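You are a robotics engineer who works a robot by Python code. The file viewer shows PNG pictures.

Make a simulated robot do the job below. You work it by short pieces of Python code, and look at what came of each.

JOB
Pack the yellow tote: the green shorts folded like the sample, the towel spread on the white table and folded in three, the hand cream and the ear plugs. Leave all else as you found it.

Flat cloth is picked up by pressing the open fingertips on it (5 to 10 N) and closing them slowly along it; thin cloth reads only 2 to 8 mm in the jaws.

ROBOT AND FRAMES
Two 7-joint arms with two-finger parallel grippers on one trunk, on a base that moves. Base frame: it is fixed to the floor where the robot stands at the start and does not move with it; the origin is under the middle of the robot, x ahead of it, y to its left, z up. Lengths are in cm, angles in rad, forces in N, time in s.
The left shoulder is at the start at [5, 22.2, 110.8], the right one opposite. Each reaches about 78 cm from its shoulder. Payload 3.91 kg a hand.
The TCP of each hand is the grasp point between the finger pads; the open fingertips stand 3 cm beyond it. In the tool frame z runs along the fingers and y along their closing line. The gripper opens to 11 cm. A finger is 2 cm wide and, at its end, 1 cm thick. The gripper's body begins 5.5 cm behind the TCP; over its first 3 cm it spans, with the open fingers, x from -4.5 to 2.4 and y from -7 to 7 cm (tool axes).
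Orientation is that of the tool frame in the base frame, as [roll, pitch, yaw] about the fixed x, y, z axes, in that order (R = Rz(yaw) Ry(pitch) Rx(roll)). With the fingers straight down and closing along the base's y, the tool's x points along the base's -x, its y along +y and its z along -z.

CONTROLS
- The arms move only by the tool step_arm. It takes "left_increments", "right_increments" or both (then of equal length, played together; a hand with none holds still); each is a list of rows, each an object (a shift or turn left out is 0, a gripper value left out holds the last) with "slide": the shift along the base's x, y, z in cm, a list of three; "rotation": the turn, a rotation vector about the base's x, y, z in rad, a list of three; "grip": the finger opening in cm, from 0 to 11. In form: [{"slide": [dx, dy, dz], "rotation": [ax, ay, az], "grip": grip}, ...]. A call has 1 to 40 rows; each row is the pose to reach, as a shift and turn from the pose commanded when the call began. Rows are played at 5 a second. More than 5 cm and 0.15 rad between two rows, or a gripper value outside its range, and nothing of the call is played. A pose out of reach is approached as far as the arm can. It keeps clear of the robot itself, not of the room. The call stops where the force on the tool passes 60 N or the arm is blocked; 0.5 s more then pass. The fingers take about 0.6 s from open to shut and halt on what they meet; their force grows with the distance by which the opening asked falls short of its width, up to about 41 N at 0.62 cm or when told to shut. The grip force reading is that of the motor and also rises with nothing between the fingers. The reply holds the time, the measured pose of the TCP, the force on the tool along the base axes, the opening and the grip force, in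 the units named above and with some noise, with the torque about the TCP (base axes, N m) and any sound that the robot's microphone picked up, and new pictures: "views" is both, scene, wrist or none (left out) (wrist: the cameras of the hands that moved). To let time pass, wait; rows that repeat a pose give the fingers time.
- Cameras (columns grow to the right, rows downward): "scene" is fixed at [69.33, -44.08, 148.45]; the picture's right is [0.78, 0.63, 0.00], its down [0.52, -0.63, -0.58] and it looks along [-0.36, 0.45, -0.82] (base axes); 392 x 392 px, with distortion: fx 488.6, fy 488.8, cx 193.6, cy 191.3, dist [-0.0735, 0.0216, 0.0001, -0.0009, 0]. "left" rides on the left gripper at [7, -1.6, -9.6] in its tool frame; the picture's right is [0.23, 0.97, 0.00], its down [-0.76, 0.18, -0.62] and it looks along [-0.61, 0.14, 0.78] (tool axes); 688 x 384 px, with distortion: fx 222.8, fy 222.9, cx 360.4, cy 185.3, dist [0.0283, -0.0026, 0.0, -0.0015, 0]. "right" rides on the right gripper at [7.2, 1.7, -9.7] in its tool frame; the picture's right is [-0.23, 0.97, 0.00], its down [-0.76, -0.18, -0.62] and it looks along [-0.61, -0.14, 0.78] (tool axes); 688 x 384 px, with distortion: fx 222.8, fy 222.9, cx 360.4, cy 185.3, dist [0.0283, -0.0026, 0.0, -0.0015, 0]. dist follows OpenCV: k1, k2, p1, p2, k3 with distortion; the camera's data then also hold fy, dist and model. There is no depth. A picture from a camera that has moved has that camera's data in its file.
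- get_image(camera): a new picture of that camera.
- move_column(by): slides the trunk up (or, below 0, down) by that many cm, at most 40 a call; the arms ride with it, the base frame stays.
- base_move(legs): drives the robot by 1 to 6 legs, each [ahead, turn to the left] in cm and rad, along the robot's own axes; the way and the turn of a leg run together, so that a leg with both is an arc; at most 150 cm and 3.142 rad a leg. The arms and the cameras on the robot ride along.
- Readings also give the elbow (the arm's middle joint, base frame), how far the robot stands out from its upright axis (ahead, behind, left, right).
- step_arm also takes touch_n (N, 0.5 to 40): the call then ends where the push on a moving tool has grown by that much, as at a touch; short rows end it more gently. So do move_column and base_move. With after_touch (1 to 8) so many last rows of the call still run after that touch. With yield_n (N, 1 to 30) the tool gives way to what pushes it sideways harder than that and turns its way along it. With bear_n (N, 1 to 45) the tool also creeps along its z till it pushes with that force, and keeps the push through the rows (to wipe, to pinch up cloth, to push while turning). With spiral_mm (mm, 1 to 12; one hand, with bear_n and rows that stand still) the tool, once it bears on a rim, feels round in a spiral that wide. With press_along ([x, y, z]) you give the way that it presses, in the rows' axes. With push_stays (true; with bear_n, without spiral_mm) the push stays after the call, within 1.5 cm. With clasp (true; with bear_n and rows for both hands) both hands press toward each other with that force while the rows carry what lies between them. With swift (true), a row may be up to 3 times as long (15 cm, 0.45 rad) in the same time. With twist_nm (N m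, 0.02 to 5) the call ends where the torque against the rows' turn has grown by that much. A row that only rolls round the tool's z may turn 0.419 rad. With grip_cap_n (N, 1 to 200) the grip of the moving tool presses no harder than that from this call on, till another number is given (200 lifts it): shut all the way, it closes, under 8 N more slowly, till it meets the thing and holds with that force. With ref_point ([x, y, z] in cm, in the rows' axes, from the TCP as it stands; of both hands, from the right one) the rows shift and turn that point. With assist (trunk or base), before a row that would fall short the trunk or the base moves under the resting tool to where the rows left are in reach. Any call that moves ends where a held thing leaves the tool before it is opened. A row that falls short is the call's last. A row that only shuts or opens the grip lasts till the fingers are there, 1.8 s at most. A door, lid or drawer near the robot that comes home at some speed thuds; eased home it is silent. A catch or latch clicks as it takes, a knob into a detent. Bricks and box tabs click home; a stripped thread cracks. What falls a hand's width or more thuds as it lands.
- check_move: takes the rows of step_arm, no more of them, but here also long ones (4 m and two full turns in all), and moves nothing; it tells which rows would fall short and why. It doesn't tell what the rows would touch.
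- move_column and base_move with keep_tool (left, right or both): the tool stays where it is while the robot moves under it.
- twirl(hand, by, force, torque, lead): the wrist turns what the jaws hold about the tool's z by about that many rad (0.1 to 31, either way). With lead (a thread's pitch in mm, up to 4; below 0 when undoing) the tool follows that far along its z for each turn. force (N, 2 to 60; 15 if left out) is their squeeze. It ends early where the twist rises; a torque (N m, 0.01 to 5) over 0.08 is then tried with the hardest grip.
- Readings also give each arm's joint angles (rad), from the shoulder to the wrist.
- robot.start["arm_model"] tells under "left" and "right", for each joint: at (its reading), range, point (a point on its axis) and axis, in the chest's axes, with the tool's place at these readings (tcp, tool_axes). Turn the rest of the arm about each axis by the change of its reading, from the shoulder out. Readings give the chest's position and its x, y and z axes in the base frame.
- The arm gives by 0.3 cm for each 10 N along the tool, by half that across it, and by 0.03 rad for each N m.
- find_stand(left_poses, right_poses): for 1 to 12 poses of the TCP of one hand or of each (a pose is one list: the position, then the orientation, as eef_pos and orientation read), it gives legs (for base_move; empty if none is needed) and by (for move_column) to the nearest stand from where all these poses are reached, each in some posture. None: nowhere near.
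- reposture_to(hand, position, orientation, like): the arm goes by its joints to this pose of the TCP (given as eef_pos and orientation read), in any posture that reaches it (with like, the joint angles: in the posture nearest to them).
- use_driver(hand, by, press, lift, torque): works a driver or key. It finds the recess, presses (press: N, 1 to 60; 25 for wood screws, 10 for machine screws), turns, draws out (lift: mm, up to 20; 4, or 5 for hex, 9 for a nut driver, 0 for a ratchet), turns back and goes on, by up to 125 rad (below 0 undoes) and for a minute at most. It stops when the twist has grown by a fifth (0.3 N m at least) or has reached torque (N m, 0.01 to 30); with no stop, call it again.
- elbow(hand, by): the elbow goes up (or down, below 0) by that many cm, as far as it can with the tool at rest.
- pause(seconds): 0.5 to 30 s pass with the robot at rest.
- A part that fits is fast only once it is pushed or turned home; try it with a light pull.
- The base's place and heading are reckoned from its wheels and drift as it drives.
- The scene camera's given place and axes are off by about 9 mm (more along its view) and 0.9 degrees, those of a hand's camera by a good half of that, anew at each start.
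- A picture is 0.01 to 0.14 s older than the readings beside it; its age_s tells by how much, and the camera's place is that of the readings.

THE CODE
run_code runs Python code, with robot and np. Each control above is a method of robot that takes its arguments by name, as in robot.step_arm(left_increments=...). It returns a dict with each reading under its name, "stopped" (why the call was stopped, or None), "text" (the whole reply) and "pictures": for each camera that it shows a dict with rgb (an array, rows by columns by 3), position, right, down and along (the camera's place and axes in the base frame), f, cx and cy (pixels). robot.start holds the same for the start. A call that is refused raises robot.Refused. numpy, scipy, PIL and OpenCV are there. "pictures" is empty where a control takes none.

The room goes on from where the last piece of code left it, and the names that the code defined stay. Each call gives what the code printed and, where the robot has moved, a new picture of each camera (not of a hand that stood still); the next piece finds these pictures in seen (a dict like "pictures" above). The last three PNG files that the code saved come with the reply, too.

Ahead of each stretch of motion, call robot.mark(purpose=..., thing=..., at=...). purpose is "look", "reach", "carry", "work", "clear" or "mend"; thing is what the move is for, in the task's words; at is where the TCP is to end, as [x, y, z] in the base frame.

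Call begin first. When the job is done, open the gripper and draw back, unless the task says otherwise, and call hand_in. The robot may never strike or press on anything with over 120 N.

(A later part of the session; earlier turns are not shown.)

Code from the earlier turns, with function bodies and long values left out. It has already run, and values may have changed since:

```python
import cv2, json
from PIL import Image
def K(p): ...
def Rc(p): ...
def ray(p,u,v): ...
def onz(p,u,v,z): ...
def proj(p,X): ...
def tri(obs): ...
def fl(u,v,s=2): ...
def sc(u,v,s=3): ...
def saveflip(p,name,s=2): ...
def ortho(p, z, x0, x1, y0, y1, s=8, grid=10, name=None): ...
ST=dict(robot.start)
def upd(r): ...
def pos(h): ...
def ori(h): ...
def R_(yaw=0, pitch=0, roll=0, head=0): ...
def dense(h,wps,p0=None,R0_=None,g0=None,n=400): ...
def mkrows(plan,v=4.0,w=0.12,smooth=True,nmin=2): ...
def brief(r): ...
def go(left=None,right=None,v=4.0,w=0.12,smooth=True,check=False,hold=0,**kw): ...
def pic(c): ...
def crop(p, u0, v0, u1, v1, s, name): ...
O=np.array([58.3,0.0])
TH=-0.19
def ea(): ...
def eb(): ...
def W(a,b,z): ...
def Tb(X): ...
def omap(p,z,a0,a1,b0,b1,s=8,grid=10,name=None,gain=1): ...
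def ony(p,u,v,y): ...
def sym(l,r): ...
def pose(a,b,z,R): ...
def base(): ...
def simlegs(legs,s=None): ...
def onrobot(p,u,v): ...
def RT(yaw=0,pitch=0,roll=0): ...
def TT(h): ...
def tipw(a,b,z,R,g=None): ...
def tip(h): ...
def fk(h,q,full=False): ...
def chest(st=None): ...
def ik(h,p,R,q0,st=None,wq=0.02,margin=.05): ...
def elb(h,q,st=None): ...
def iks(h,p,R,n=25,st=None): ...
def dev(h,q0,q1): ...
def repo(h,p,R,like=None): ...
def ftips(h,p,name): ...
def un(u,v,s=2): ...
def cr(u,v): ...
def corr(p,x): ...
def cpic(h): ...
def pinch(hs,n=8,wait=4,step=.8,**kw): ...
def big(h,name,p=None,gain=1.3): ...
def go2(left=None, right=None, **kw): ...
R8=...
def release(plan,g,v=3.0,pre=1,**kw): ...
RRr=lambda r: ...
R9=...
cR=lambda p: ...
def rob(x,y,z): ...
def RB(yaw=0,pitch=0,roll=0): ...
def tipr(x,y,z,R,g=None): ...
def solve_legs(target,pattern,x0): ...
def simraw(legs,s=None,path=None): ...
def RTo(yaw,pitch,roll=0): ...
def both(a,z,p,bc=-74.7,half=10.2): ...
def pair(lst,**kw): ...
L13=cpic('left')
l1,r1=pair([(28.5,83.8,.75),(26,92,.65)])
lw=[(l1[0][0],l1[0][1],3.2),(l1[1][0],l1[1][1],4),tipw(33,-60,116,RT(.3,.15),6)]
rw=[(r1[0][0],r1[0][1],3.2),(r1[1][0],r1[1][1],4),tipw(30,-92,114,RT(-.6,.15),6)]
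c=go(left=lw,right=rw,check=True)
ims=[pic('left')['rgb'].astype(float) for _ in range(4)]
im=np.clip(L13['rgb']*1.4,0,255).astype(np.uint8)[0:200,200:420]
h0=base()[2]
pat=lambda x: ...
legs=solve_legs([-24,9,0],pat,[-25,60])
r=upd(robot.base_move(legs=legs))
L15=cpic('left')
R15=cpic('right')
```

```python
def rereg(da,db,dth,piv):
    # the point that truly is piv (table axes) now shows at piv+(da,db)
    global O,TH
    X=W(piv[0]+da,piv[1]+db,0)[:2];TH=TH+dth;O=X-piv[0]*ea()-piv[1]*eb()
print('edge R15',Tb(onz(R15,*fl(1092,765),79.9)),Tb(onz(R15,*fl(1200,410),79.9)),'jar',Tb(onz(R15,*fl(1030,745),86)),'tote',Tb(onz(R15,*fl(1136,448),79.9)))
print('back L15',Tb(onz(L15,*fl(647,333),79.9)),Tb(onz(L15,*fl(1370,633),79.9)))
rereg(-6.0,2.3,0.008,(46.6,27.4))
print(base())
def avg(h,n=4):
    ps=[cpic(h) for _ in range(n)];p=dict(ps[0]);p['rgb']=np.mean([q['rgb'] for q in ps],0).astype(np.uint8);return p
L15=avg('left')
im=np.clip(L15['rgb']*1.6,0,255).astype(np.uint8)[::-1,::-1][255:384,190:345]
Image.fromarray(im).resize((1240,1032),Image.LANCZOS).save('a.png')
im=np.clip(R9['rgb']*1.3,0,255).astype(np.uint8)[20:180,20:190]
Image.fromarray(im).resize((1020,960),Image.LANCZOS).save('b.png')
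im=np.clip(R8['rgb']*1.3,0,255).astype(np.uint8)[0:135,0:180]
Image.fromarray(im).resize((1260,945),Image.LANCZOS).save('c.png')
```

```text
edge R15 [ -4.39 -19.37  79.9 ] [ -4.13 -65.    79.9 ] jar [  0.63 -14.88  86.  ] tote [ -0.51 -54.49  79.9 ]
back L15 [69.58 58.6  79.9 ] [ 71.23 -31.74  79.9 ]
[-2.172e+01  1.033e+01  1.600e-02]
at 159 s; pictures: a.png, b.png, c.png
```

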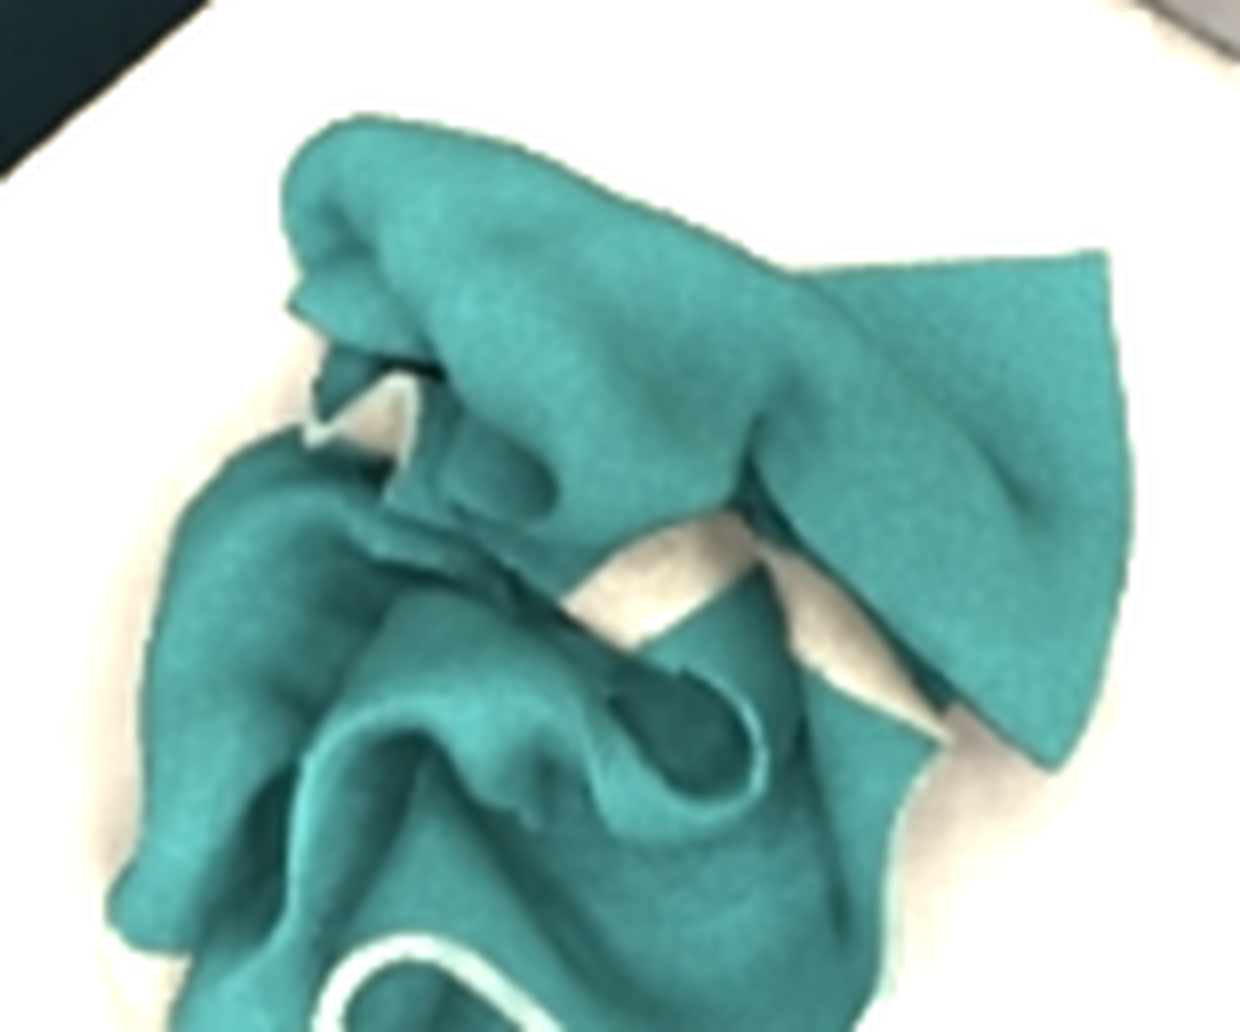

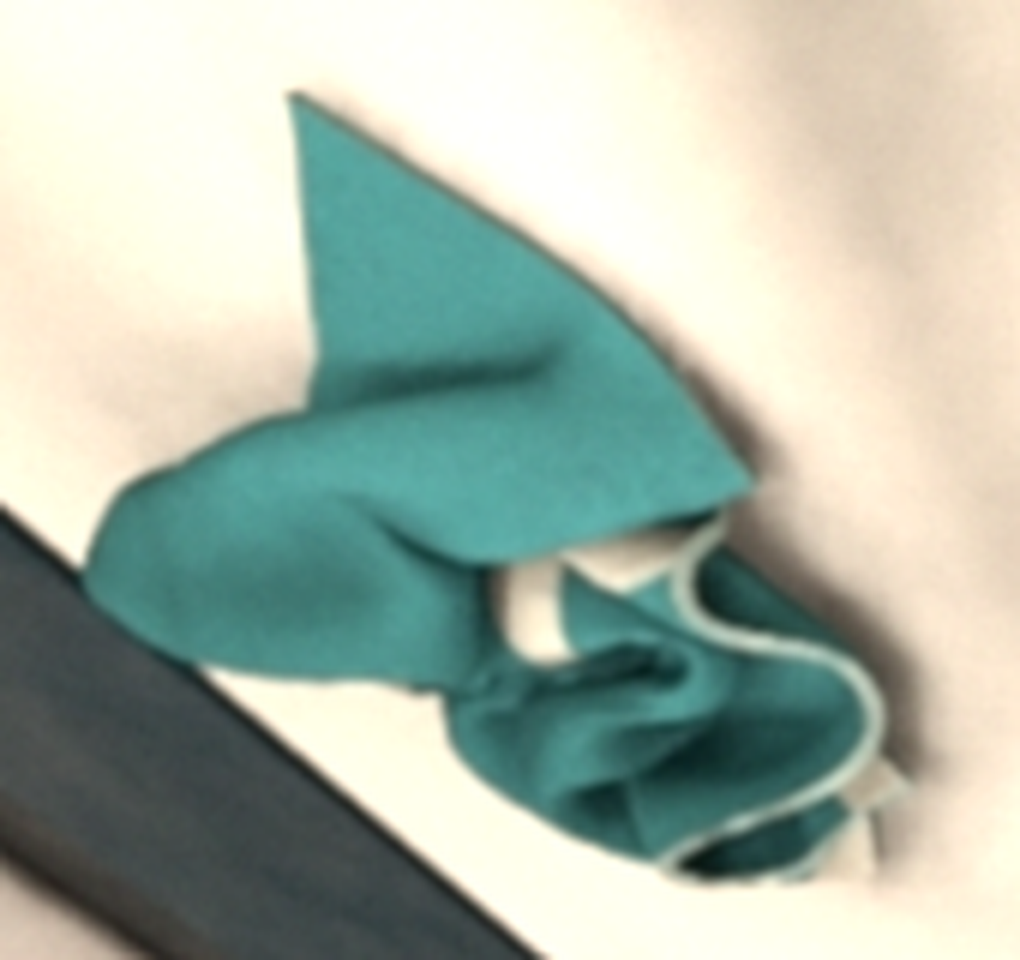

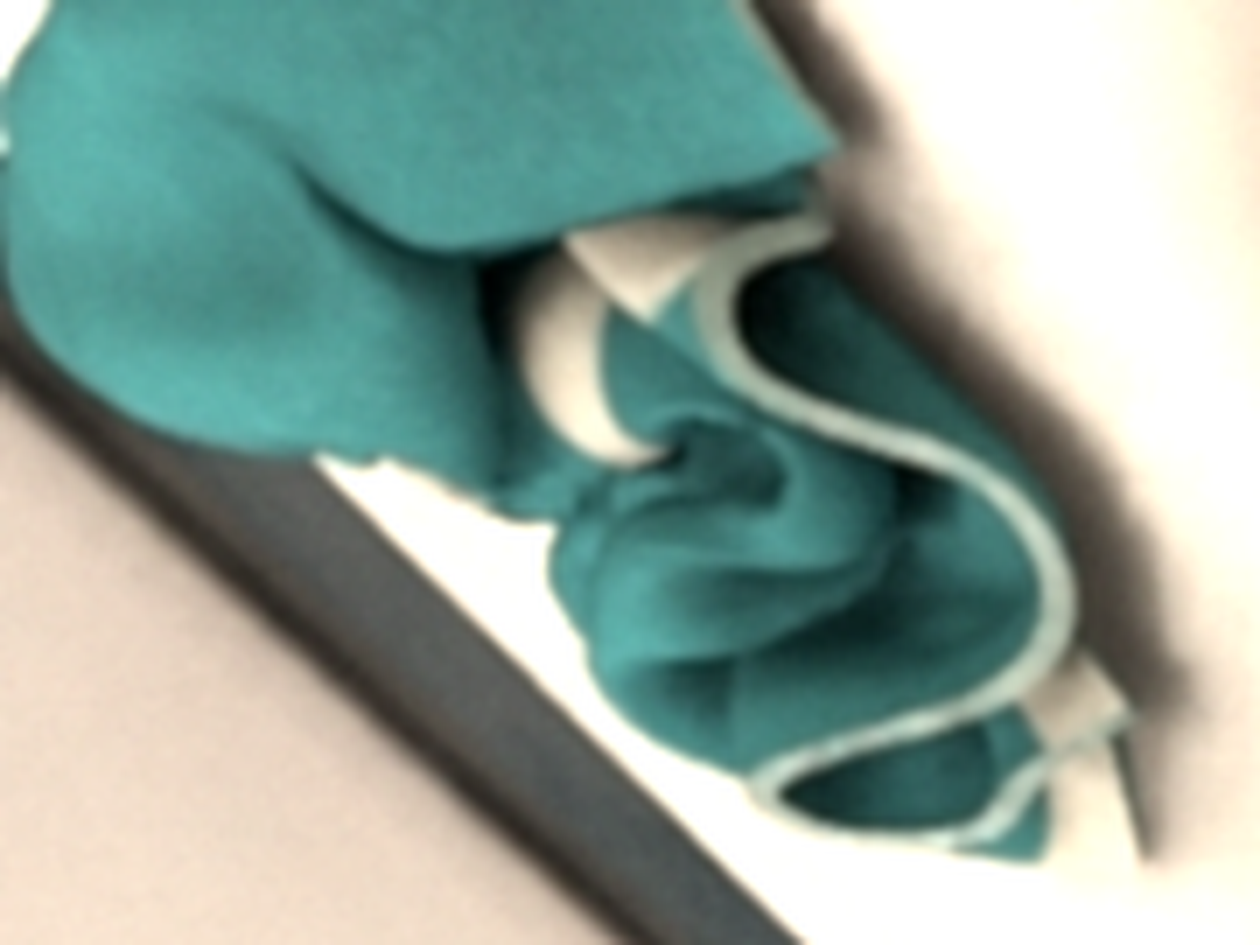

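```python
c0=Tb(onz(L15,*fl(658,572),80.3));print('corner',c0,Tb(onz(L15,*fl(590,577),80.4)),Tb(onz(L15,*fl(663,625),80.8)))
def RH(az,pitch,yaw): return R_(yaw,pitch,0,TH+az)
YC=np.pi/2-0.15
lw=[tipw(33,31,101,RT(.9,.05),7),tipw(37.3,32,87,RT(YC),7)]
rw=[tipw(23,-4,111,RH(.6,.8,-1.3),6),tipw(19.5,-3,108,RH(1.45,1.5,-np.pi/2),6)]
c=go(left=lw,right=rw,check=True)
if 'every row' in c['text']:
    robot.mark(purpose='reach',thing='towel',at=list(map(float,lw[-1][0])))
    go(left=lw,right=rw)
    L16=avg('left',2);R16=cpic('right');big('left','l.png',L16,1.3);big('right','r.png',R16,1.1)
    omap(L16,80.3,20,48,22,52,s=30,grid=2,gain=1.3,name='a.png');print(ST['left_joint angles'],ST['right_joint angles'])
```

```text
corner [39.3  31.47 80.3 ] [34.81 37.15 80.4 ] [34.86 28.23 80.8 ]
16 rows; every row is in reach
t 162.2 stop=None
 left p[95.48, 27.66, 89.94] o[3.14, 0.0, -1.906] F[-1.0, -0.4, -0.1] w7.06 gf0.0
 right p[70.76, -6.39, 108.21] o[1.641, -0.003, 2.84] F[-0.6, 1.2, -0.5] w6.04 gf0.0
  | left joints allow a turn about the tool's z of: [1.745, -4.363]
  | right joints allow a turn about the tool's z of: [6.283, 0.0]
  | stops so far: 1
[1.681, 0.394, -1.906, 0.901, -1.306, 1.408, -1.271] [1.203, 1.333, -1.192, 1.969, -0.213, 0.827, -3.005]
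at 162 s; pictures: scene, right, left, l.png, r.png, a.png
```

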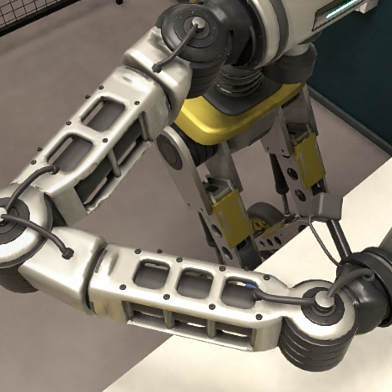

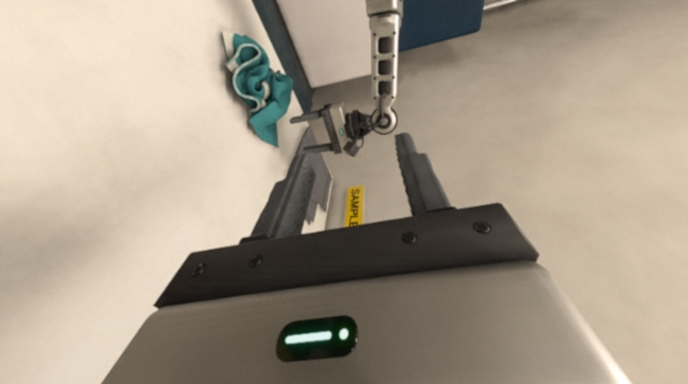

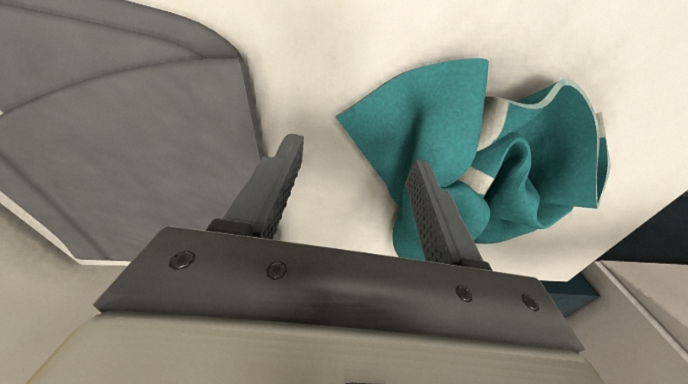

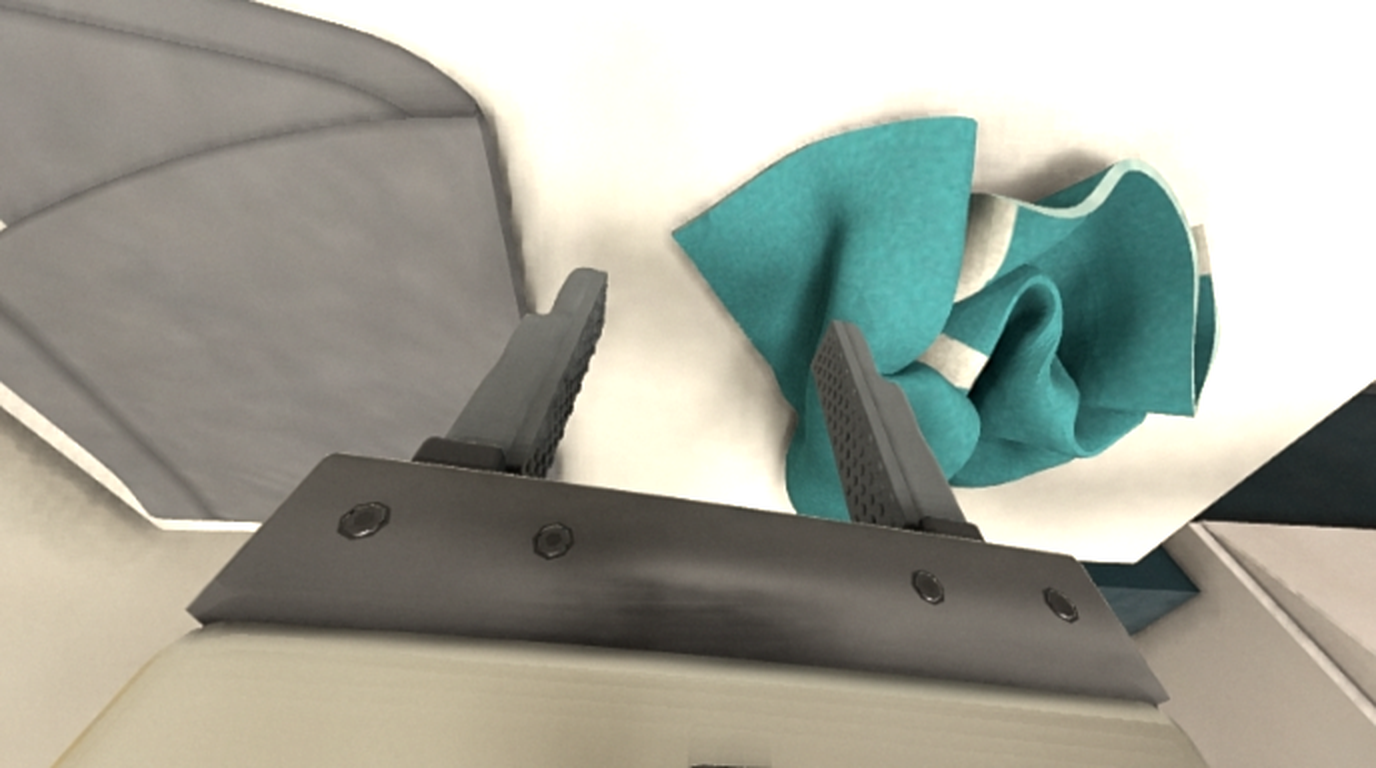

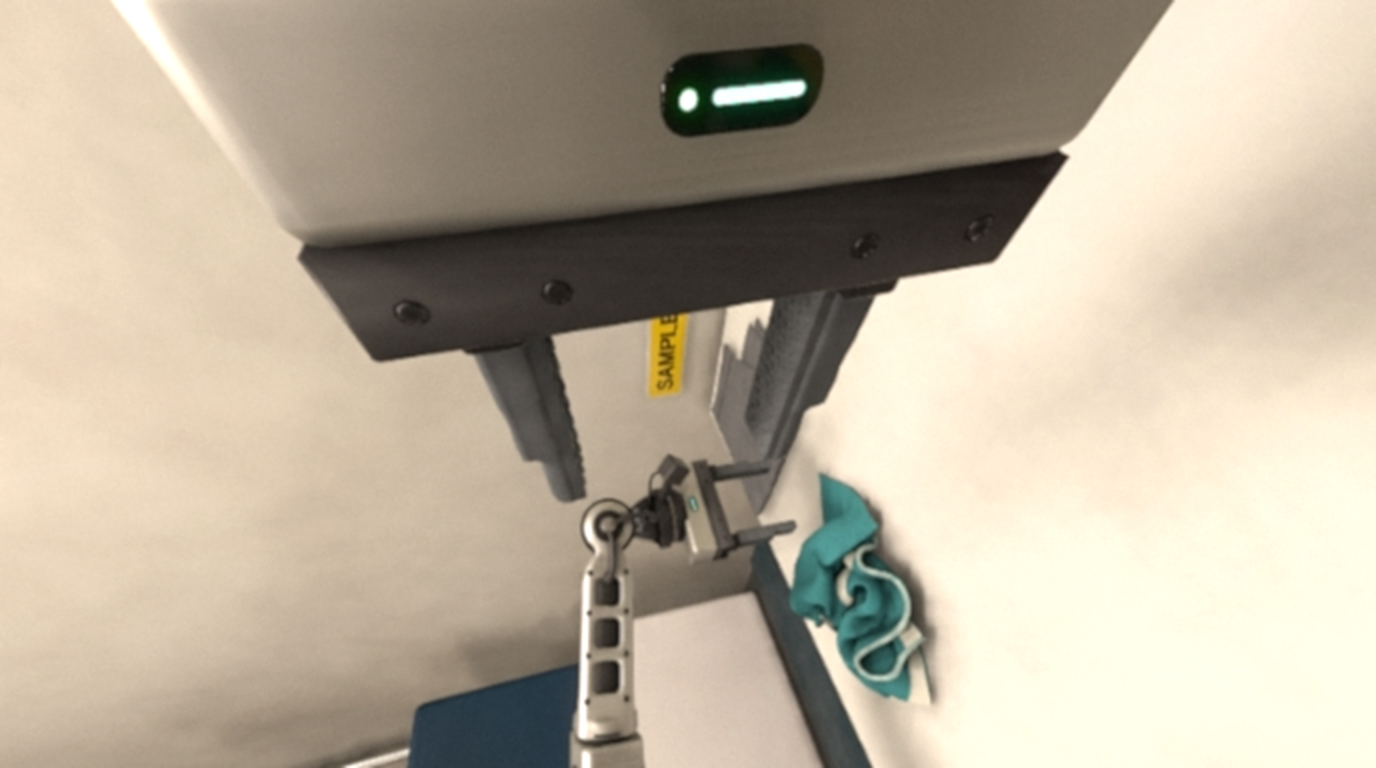

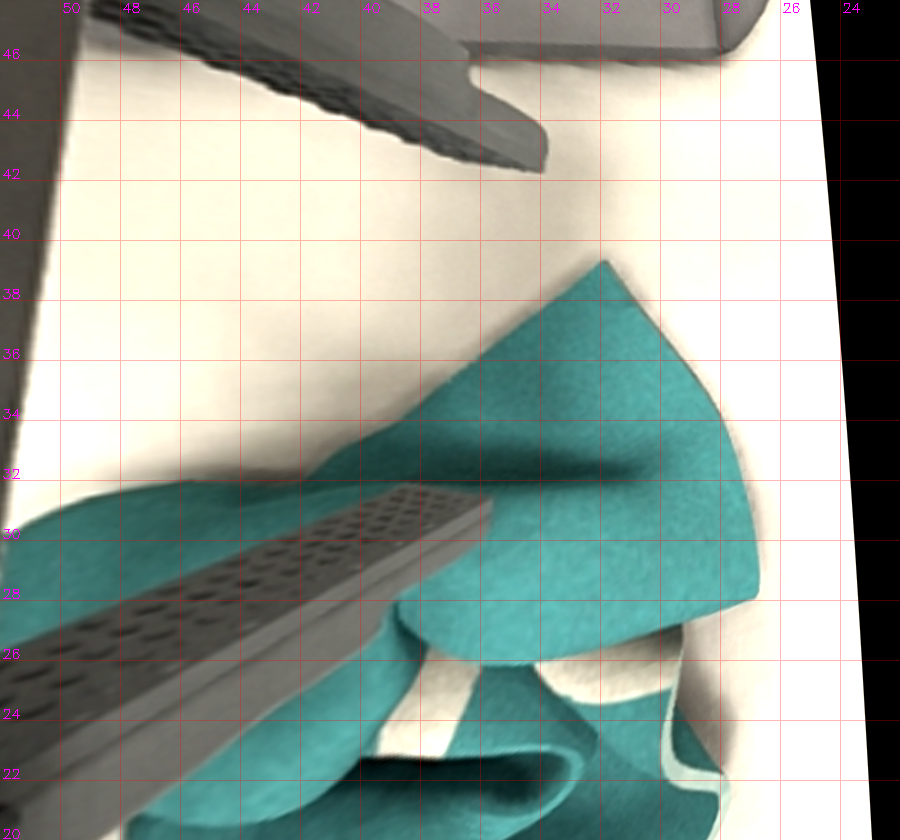

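```python
robot.mark(purpose='reach',thing='towel',at=list(map(float,W(37.4,32.1,83.3))))
go(left=[tipw(37.4,32.1,80.8,RT(YC,-.008),6.6)],v=2.5)
pinch('left',n=8,wait=3,step=.7);big('left','l.png')
```

```text
t 163.8 stop=None
 left p[95.63, 27.77, 83.88] o[3.136, -0.005, -1.901] F[-1.8, 0.9, -0.1] w6.57 gf0.0
 right p[70.79, -6.39, 108.2] o[1.641, -0.003, 2.84] F[-1.1, 1.3, -0.5] w6.04 gf0.0
  | left joints allow a turn about the tool's z of: [1.571, -4.363]
  | stops so far: 1
t 173.1 stop=stopped in row 12 (left hand): the held thing left the tool; the commanded pose is now the measured one
 left p[95.54, 27.79, 83.44] o[3.137, 0.002, -1.901] F[-0.9, -0.4, 0.5] w1.13 gf0.4
 right p[70.76, -6.39, 108.21] o[1.641, -0.003, 2.84] F[-2.0, 1.4, -1.3] w6.04 gf0.0
  | left joints allow a turn about the tool's z of: [1.571, -4.363]
  | stops so far: 1
  | stopped in row 12 (left hand): the held thing left the tool; the commanded pose is now the measured one
[array([37.35, 32.11, 80.44])]
at 173 s; pictures: scene, left, l.png
```

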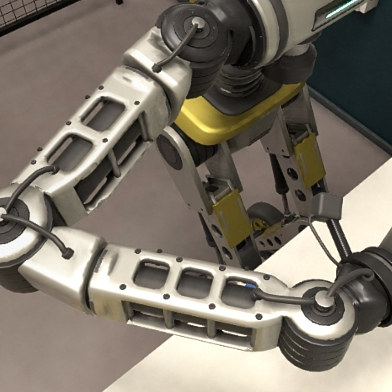

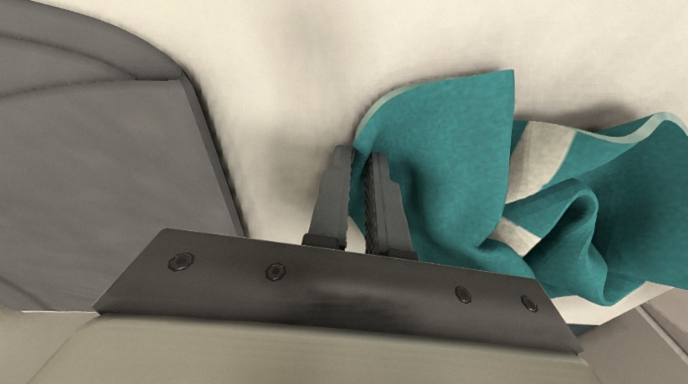

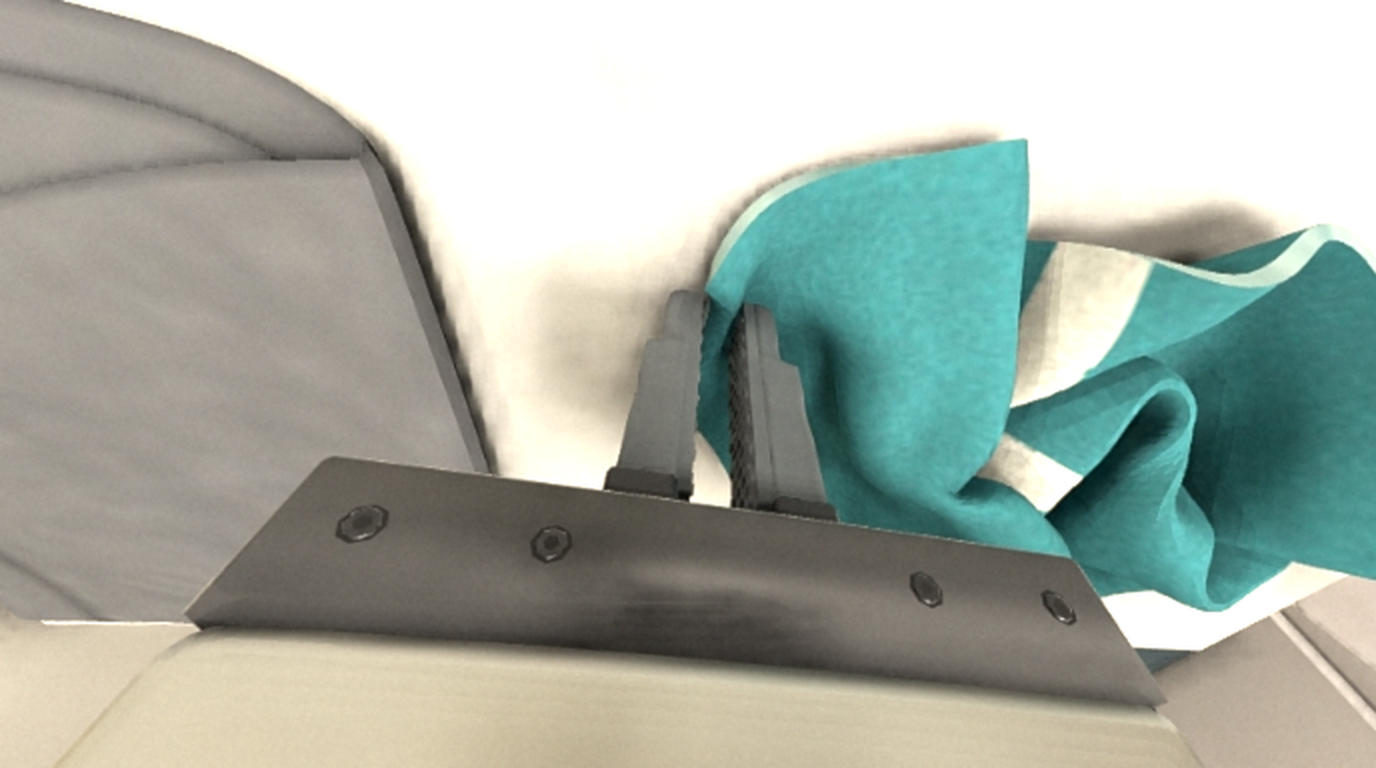

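```python
r=upd(robot.step_arm(left_increments=[{'grip':0.0}]));brief(r)
p=pic('left');im=np.clip(p['rgb'][90:270,260:460]*1.7,0,255).astype(np.uint8)
Image.fromarray(im).resize((1000,900),Image.LANCZOS).save('l.png')
```

```text
t 178.7 stop=None
 left p[95.53, 27.79, 83.41] o[3.137, 0.002, -1.901] F[-1.2, 0.0, 0.9] w0.64 gf7.2
 right p[70.76, -6.39, 108.2] o[1.641, -0.003, 2.84] F[-1.7, 1.8, -2.2] w6.04 gf0.1
  | left joints allow a turn about the tool's z of: [1.571, -4.363]
  | stops so far: 1
at 179 s; pictures: scene, left, l.png
```

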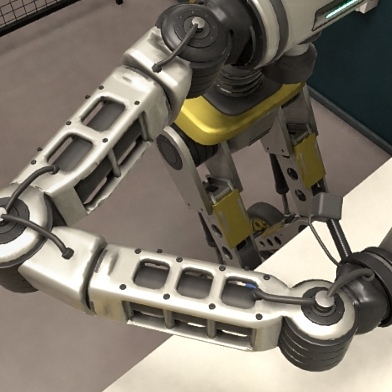

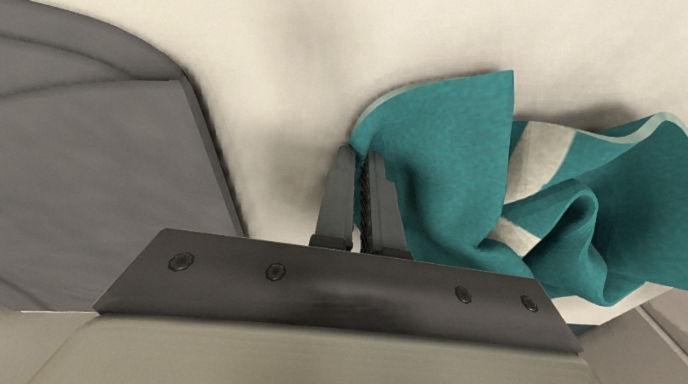

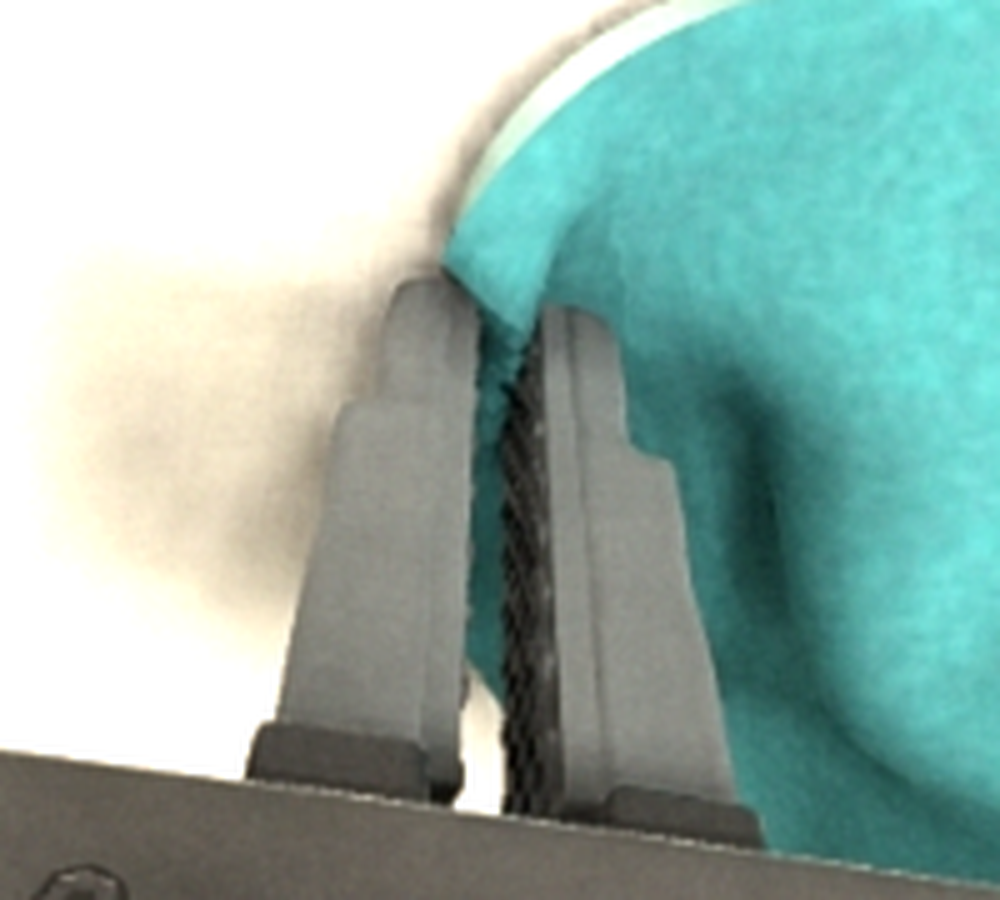

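```python
lw=[tipw(35.5,32.3,88,RT(YC,.05)),tipw(31,29,108,RT(np.pi/2-.05,.4)),tipw(30,23,130,RT(np.pi/2,.8))]
c=go2(left=lw,check=True)
if 'every row' in c['text']:
    robot.mark(purpose='work',thing='towel',at=list(map(float,lw[-1][0])))
    go2(left=lw,v=2.6)
    L17=avg('left',2);R17=avg('right',2);big('left','l.png',L17,1.3)
    Image.fromarray(np.rot90(np.clip(R17['rgb']*1.2,0,255).astype(np.uint8),1)).resize((768,1376),Image.LANCZOS).save('r.png')
```

```text
18 rows; every row is in reach
t 183.4 stop=None
 left p[84.55, 20.55, 132.03] o[-2.346, 0.0, -1.758] F[-2.5, 0.4, -1.7] w0.6 gf6.1
 right p[70.79, -6.38, 108.19] o[1.642, -0.003, 2.84] F[-0.9, 2.7, -1.1] w6.04 gf0.1
  | left joints allow a turn about the tool's z of: [2.269, -3.665]
  | stops so far: 1
tips [ 30.    22.98 129.93] [ 19.56  -3.02 107.98]
at 184 s; pictures: scene, left, l.png, r.png
```

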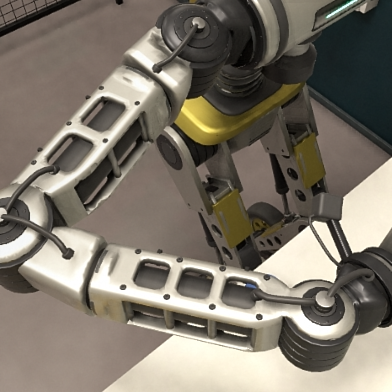

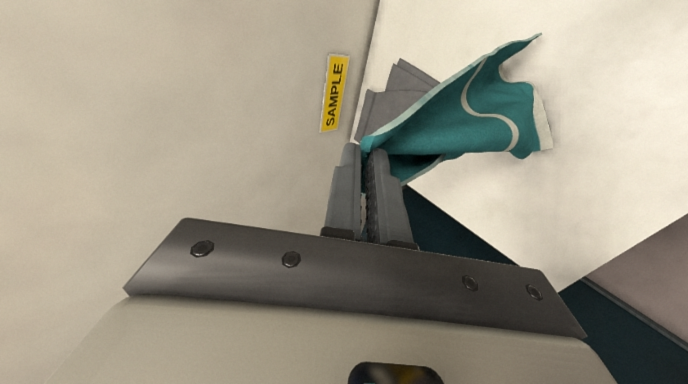

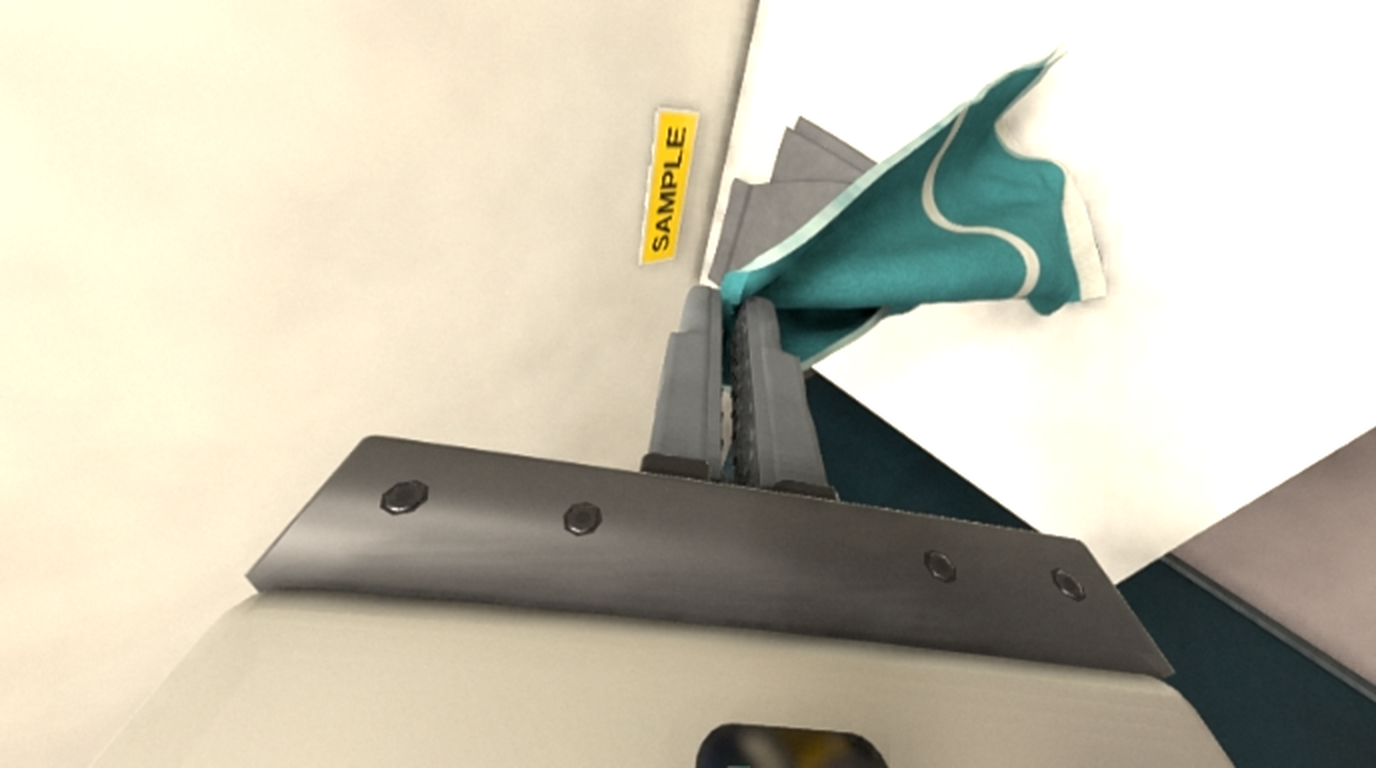

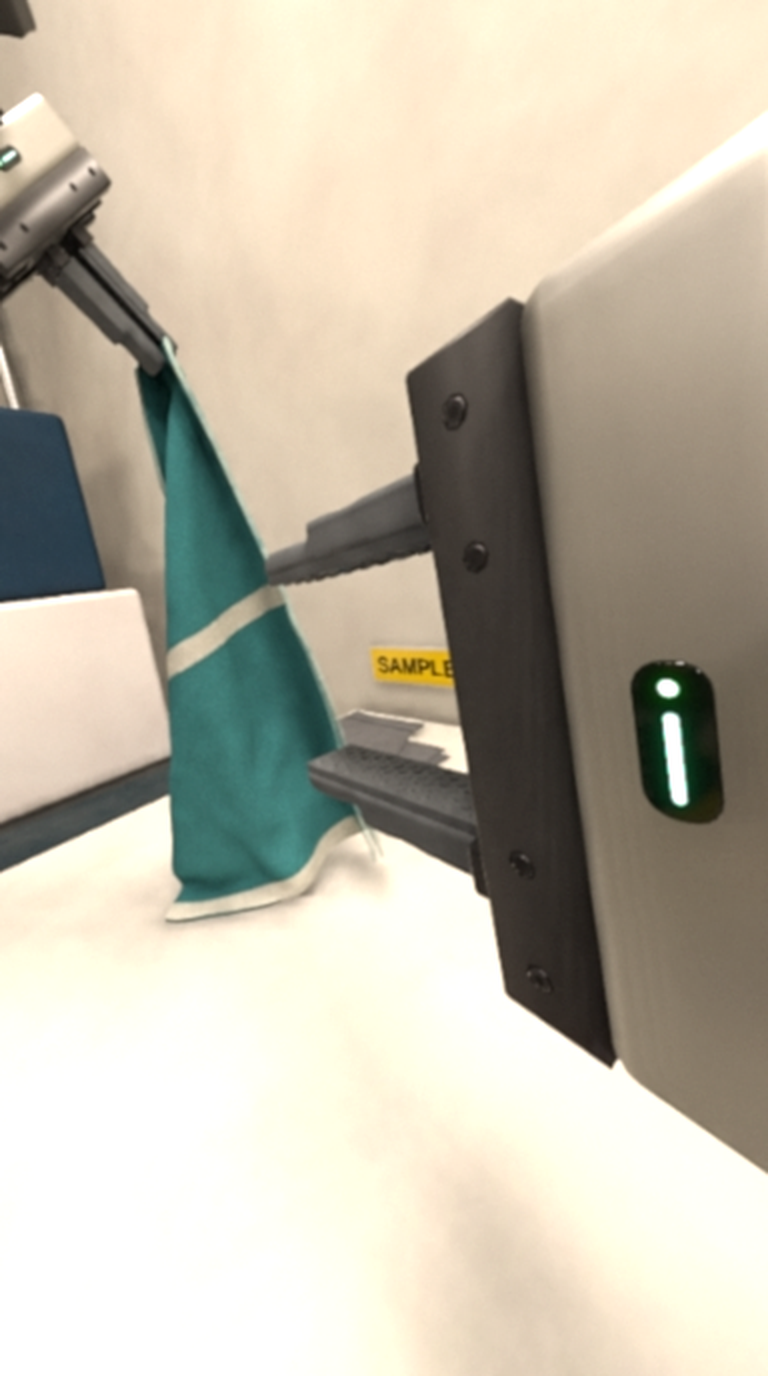

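```python
def r90(u,v,s=2):
    x,y=(u+.5)/s-.5,(v+.5)/s-.5; return (687-y,x)
D,e=tri([(L17,*un(1063,50)),(R17,*r90(382,858))]);print('D',Tb(D),e,np.linalg.norm(D-(pos('left')+3*ori('left').apply([0,0,1]))))
C_,e=tri([(L17,*un(1105,296)),(R17,*r90(167,917))]);print('C',Tb(C_),e)
S_,e=tri([(L17,*un(966,110)),(R17,*r90(283,595))]);print('stripe at edge',Tb(S_),e)
lw=[tipw(30,22.5,136,RT(np.pi/2+.3,.85)),tipw(30,22,137.5,RT(np.pi/2+1.6,.85)),tipw(30,22,137.5,RT(np.pi/2+2.9,.85))]
c=go2(left=lw,check=True,w=.13)
```

```text
D [35.82 11.83 84.76] [array([1.7, 2.8]), array([1.5, 2.7])] 46.89032602002733
C [21.43 28.87 80.27] [array([-0., -0.]), array([-0.1, -0.1])]
stripe at edge [ 32.86  16.72 109.66] [array([0.5, 0.9]), array([0.3, 0.6])]
24 rows; every row is in reach
at 186 s; pictures: scene
```

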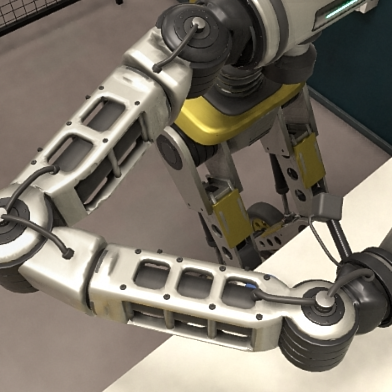

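```python
robot.mark(purpose='work',thing='towel',at=list(map(float,lw[-1][0])))
go2(left=lw,w=.13,hold=3)
def viewR(p,name,g=1.2): Image.fromarray(np.rot90(np.clip(p['rgb']*float(g),0,255).astype(np.uint8),1)).resize((768,1376),Image.LANCZOS).save(name)
L18=cpic('left');R18=cpic('right');viewR(R18,'r.png')
Image.fromarray(np.clip(L18['rgb']*1.2,0,255).astype(np.uint8)).resize((1376,768),Image.LANCZOS).save('l.png')
```

```text
t 191.1 stop=None
 left p[84.33, 19.6, 139.4] o[2.314, -0.176, 1.224] F[-1.1, -0.8, -1.8] w0.6 gf6.2
 right p[70.79, -6.38, 108.19] o[1.642, -0.003, 2.84] F[-1.4, 1.4, -1.9] w6.04 gf0.1
  | left joints allow a turn about the tool's z of: [5.061, -0.873]
  | stops so far: 1
tips [ 30.05  22.   137.4 ] [ 19.56  -3.02 107.98]
at 191 s; pictures: scene, left, r.png, l.png
```

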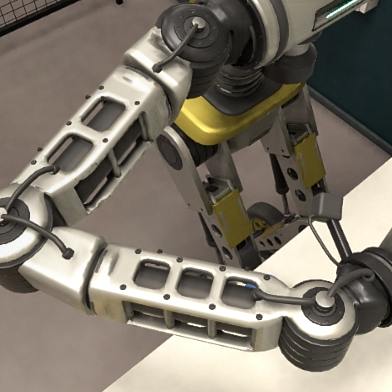

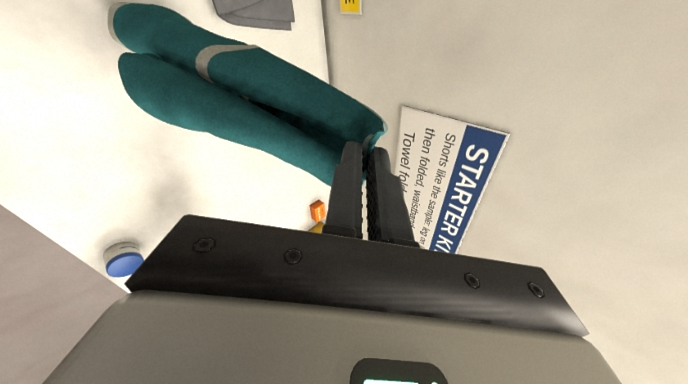

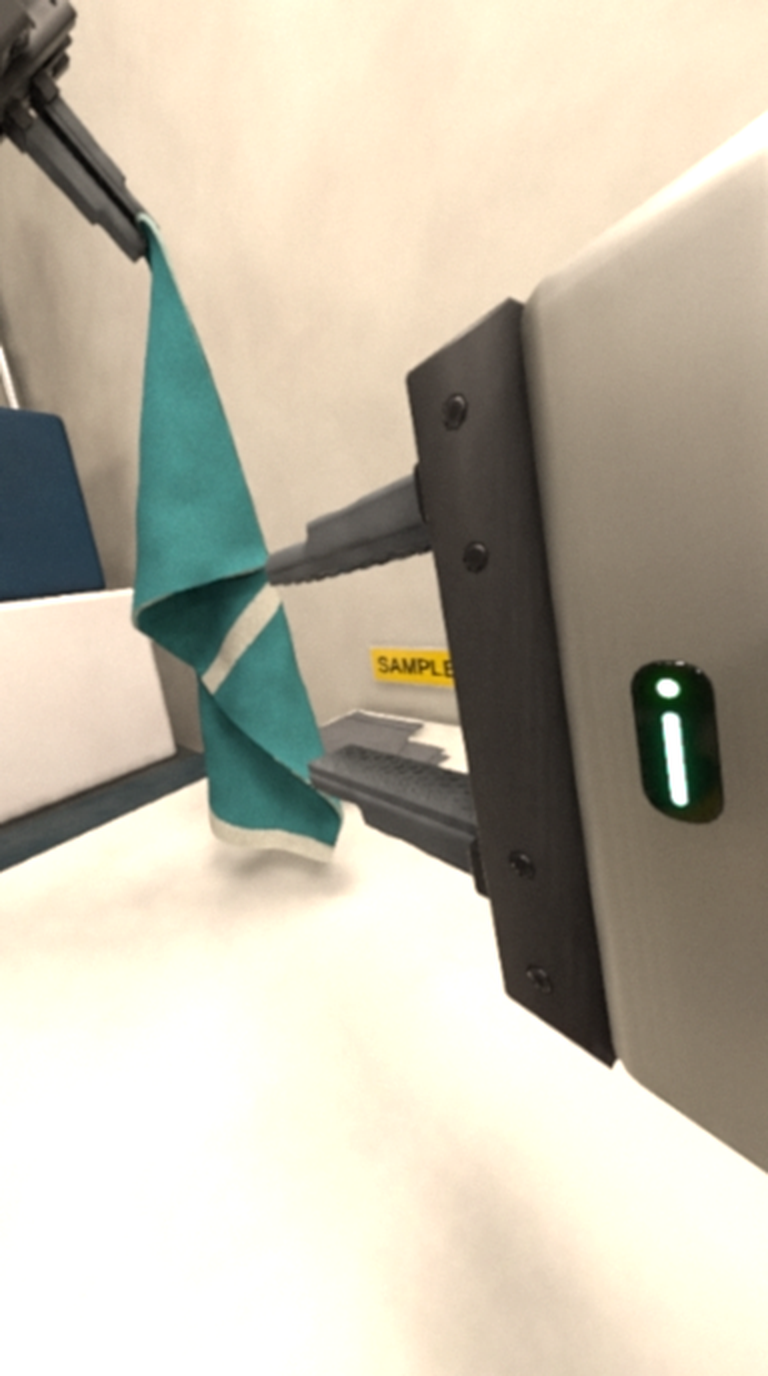

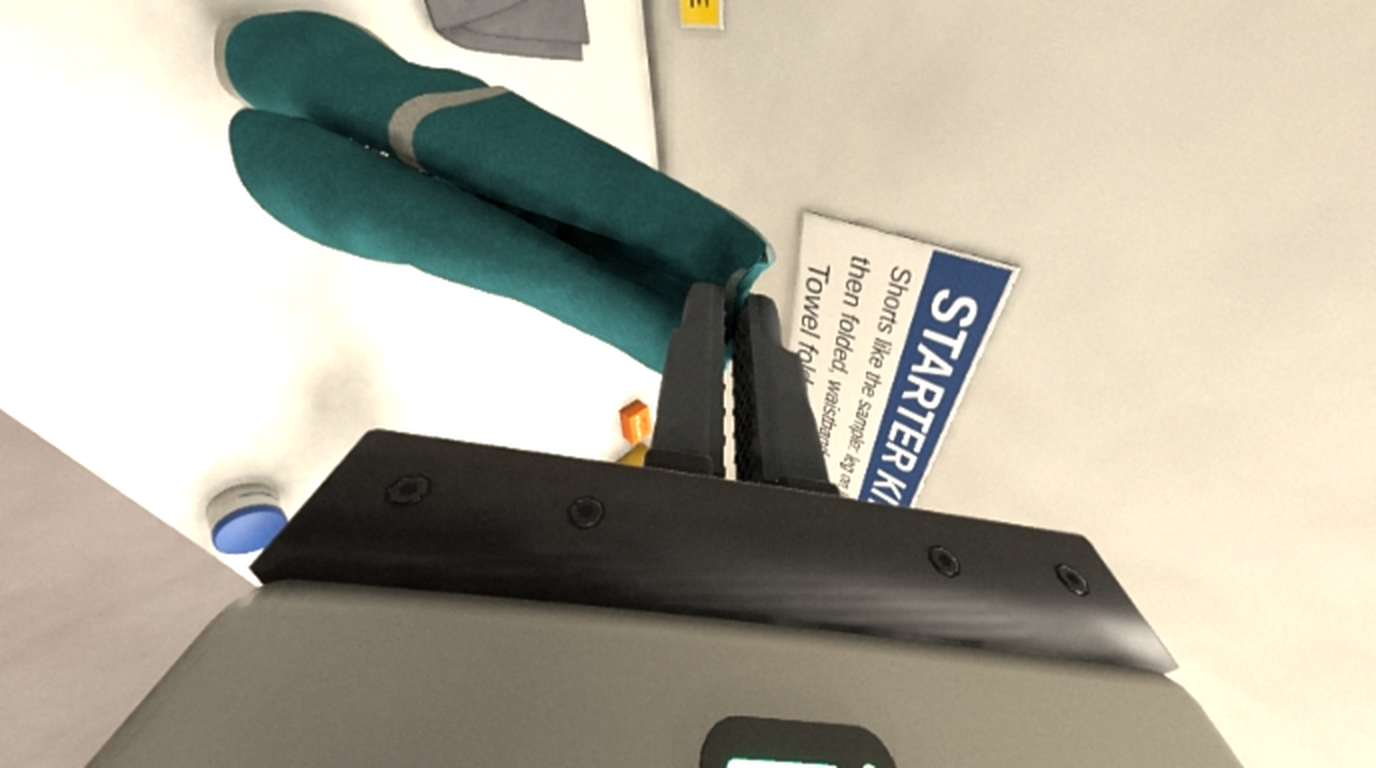

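```python
A=pos('left')+3*ori('left').apply([0,0,1])
for nm,l,rr in (('B?',(410,265),(268,567)),('fold',(232,120),(133,620)),('fold2',(250,190),(133,620))):
    X,e=tri([(L18,*un(*l)),(R18,*r90(*rr))]);print(nm,Tb(X),e,np.linalg.norm(X-A))
im=cv2.resize(np.clip(L18['rgb']*1.6,0,255).astype(np.uint8)[0:210,90:400],None,fx=4,fy=4,interpolation=cv2.INTER_CUBIC)
for rr,col in(((268,567),(255,0,0)),((133,620),(0,0,255)),((200,585),(255,255,0))):
    d=ray(R18,*r90(*rr))
    for t in np.arange(25,50,1.0):
        X=R18['position']+d*t;u,v=proj(L18,X);cv2.circle(im,(int((u-90+.5)*4),int((v+.5)*4)),2,col,-1)
        if t%5==0: cv2.putText(im,'%d'%t,(int((u-90)*4)+4,int(v*4)),0,.5,col,1); print(rr,t,Tb(X),round(np.linalg.norm(X-A),1))
Image.fromarray(im).save('a.png')
```

```text
B? [ 29.    15.37 111.43] [array([14.4,  4. ]), array([-5.3, -9.5])] 26.824347973004734
fold [ 23.6   25.12 109.31] [array([-2. , -0.3]), array([0.2, 0.9])] 28.991925576633026
fold2 [ 22.57  21.96 109.46] [array([-1.9, -0.2]), array([0.3, 1. ])] 28.922829374569098
(268, 567) 25.0 [ 24.29   5.63 111.78] 30.9
(268, 567) 30.0 [ 27.08   9.78 111.89] 28.4
(268, 567) 35.0 [ 29.87  13.93 112.01] 26.6
(268, 567) 40.0 [ 32.66  18.08 112.12] 25.7
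(268, 567) 45.0 [ 35.45  22.22 112.23] 25.7
(133, 620) 25.0 [ 18.08   8.63 110.09] 32.7
(133, 620) 30.0 [ 19.63  13.38 109.86] 30.7
(133, 620) 35.0 [ 21.18  18.13 109.63] 29.4
(133, 620) 40.0 [ 22.73  22.88 109.4 ] 29.0
(133, 620) 45.0 [ 24.27  27.63 109.18] 29.4
(200, 585) 25.0 [ 21.21   7.4  111.33] 31.2
(200, 585) 30.0 [ 23.39  11.91 111.35] 28.7
(200, 585) 35.0 [ 25.56  16.41 111.37] 27.0
(200, 585) 40.0 [ 27.73  20.91 111.39] 26.1
(200, 585) 45.0 [ 29.91  25.42 111.41] 26.2
at 191 s; pictures: a.png
```

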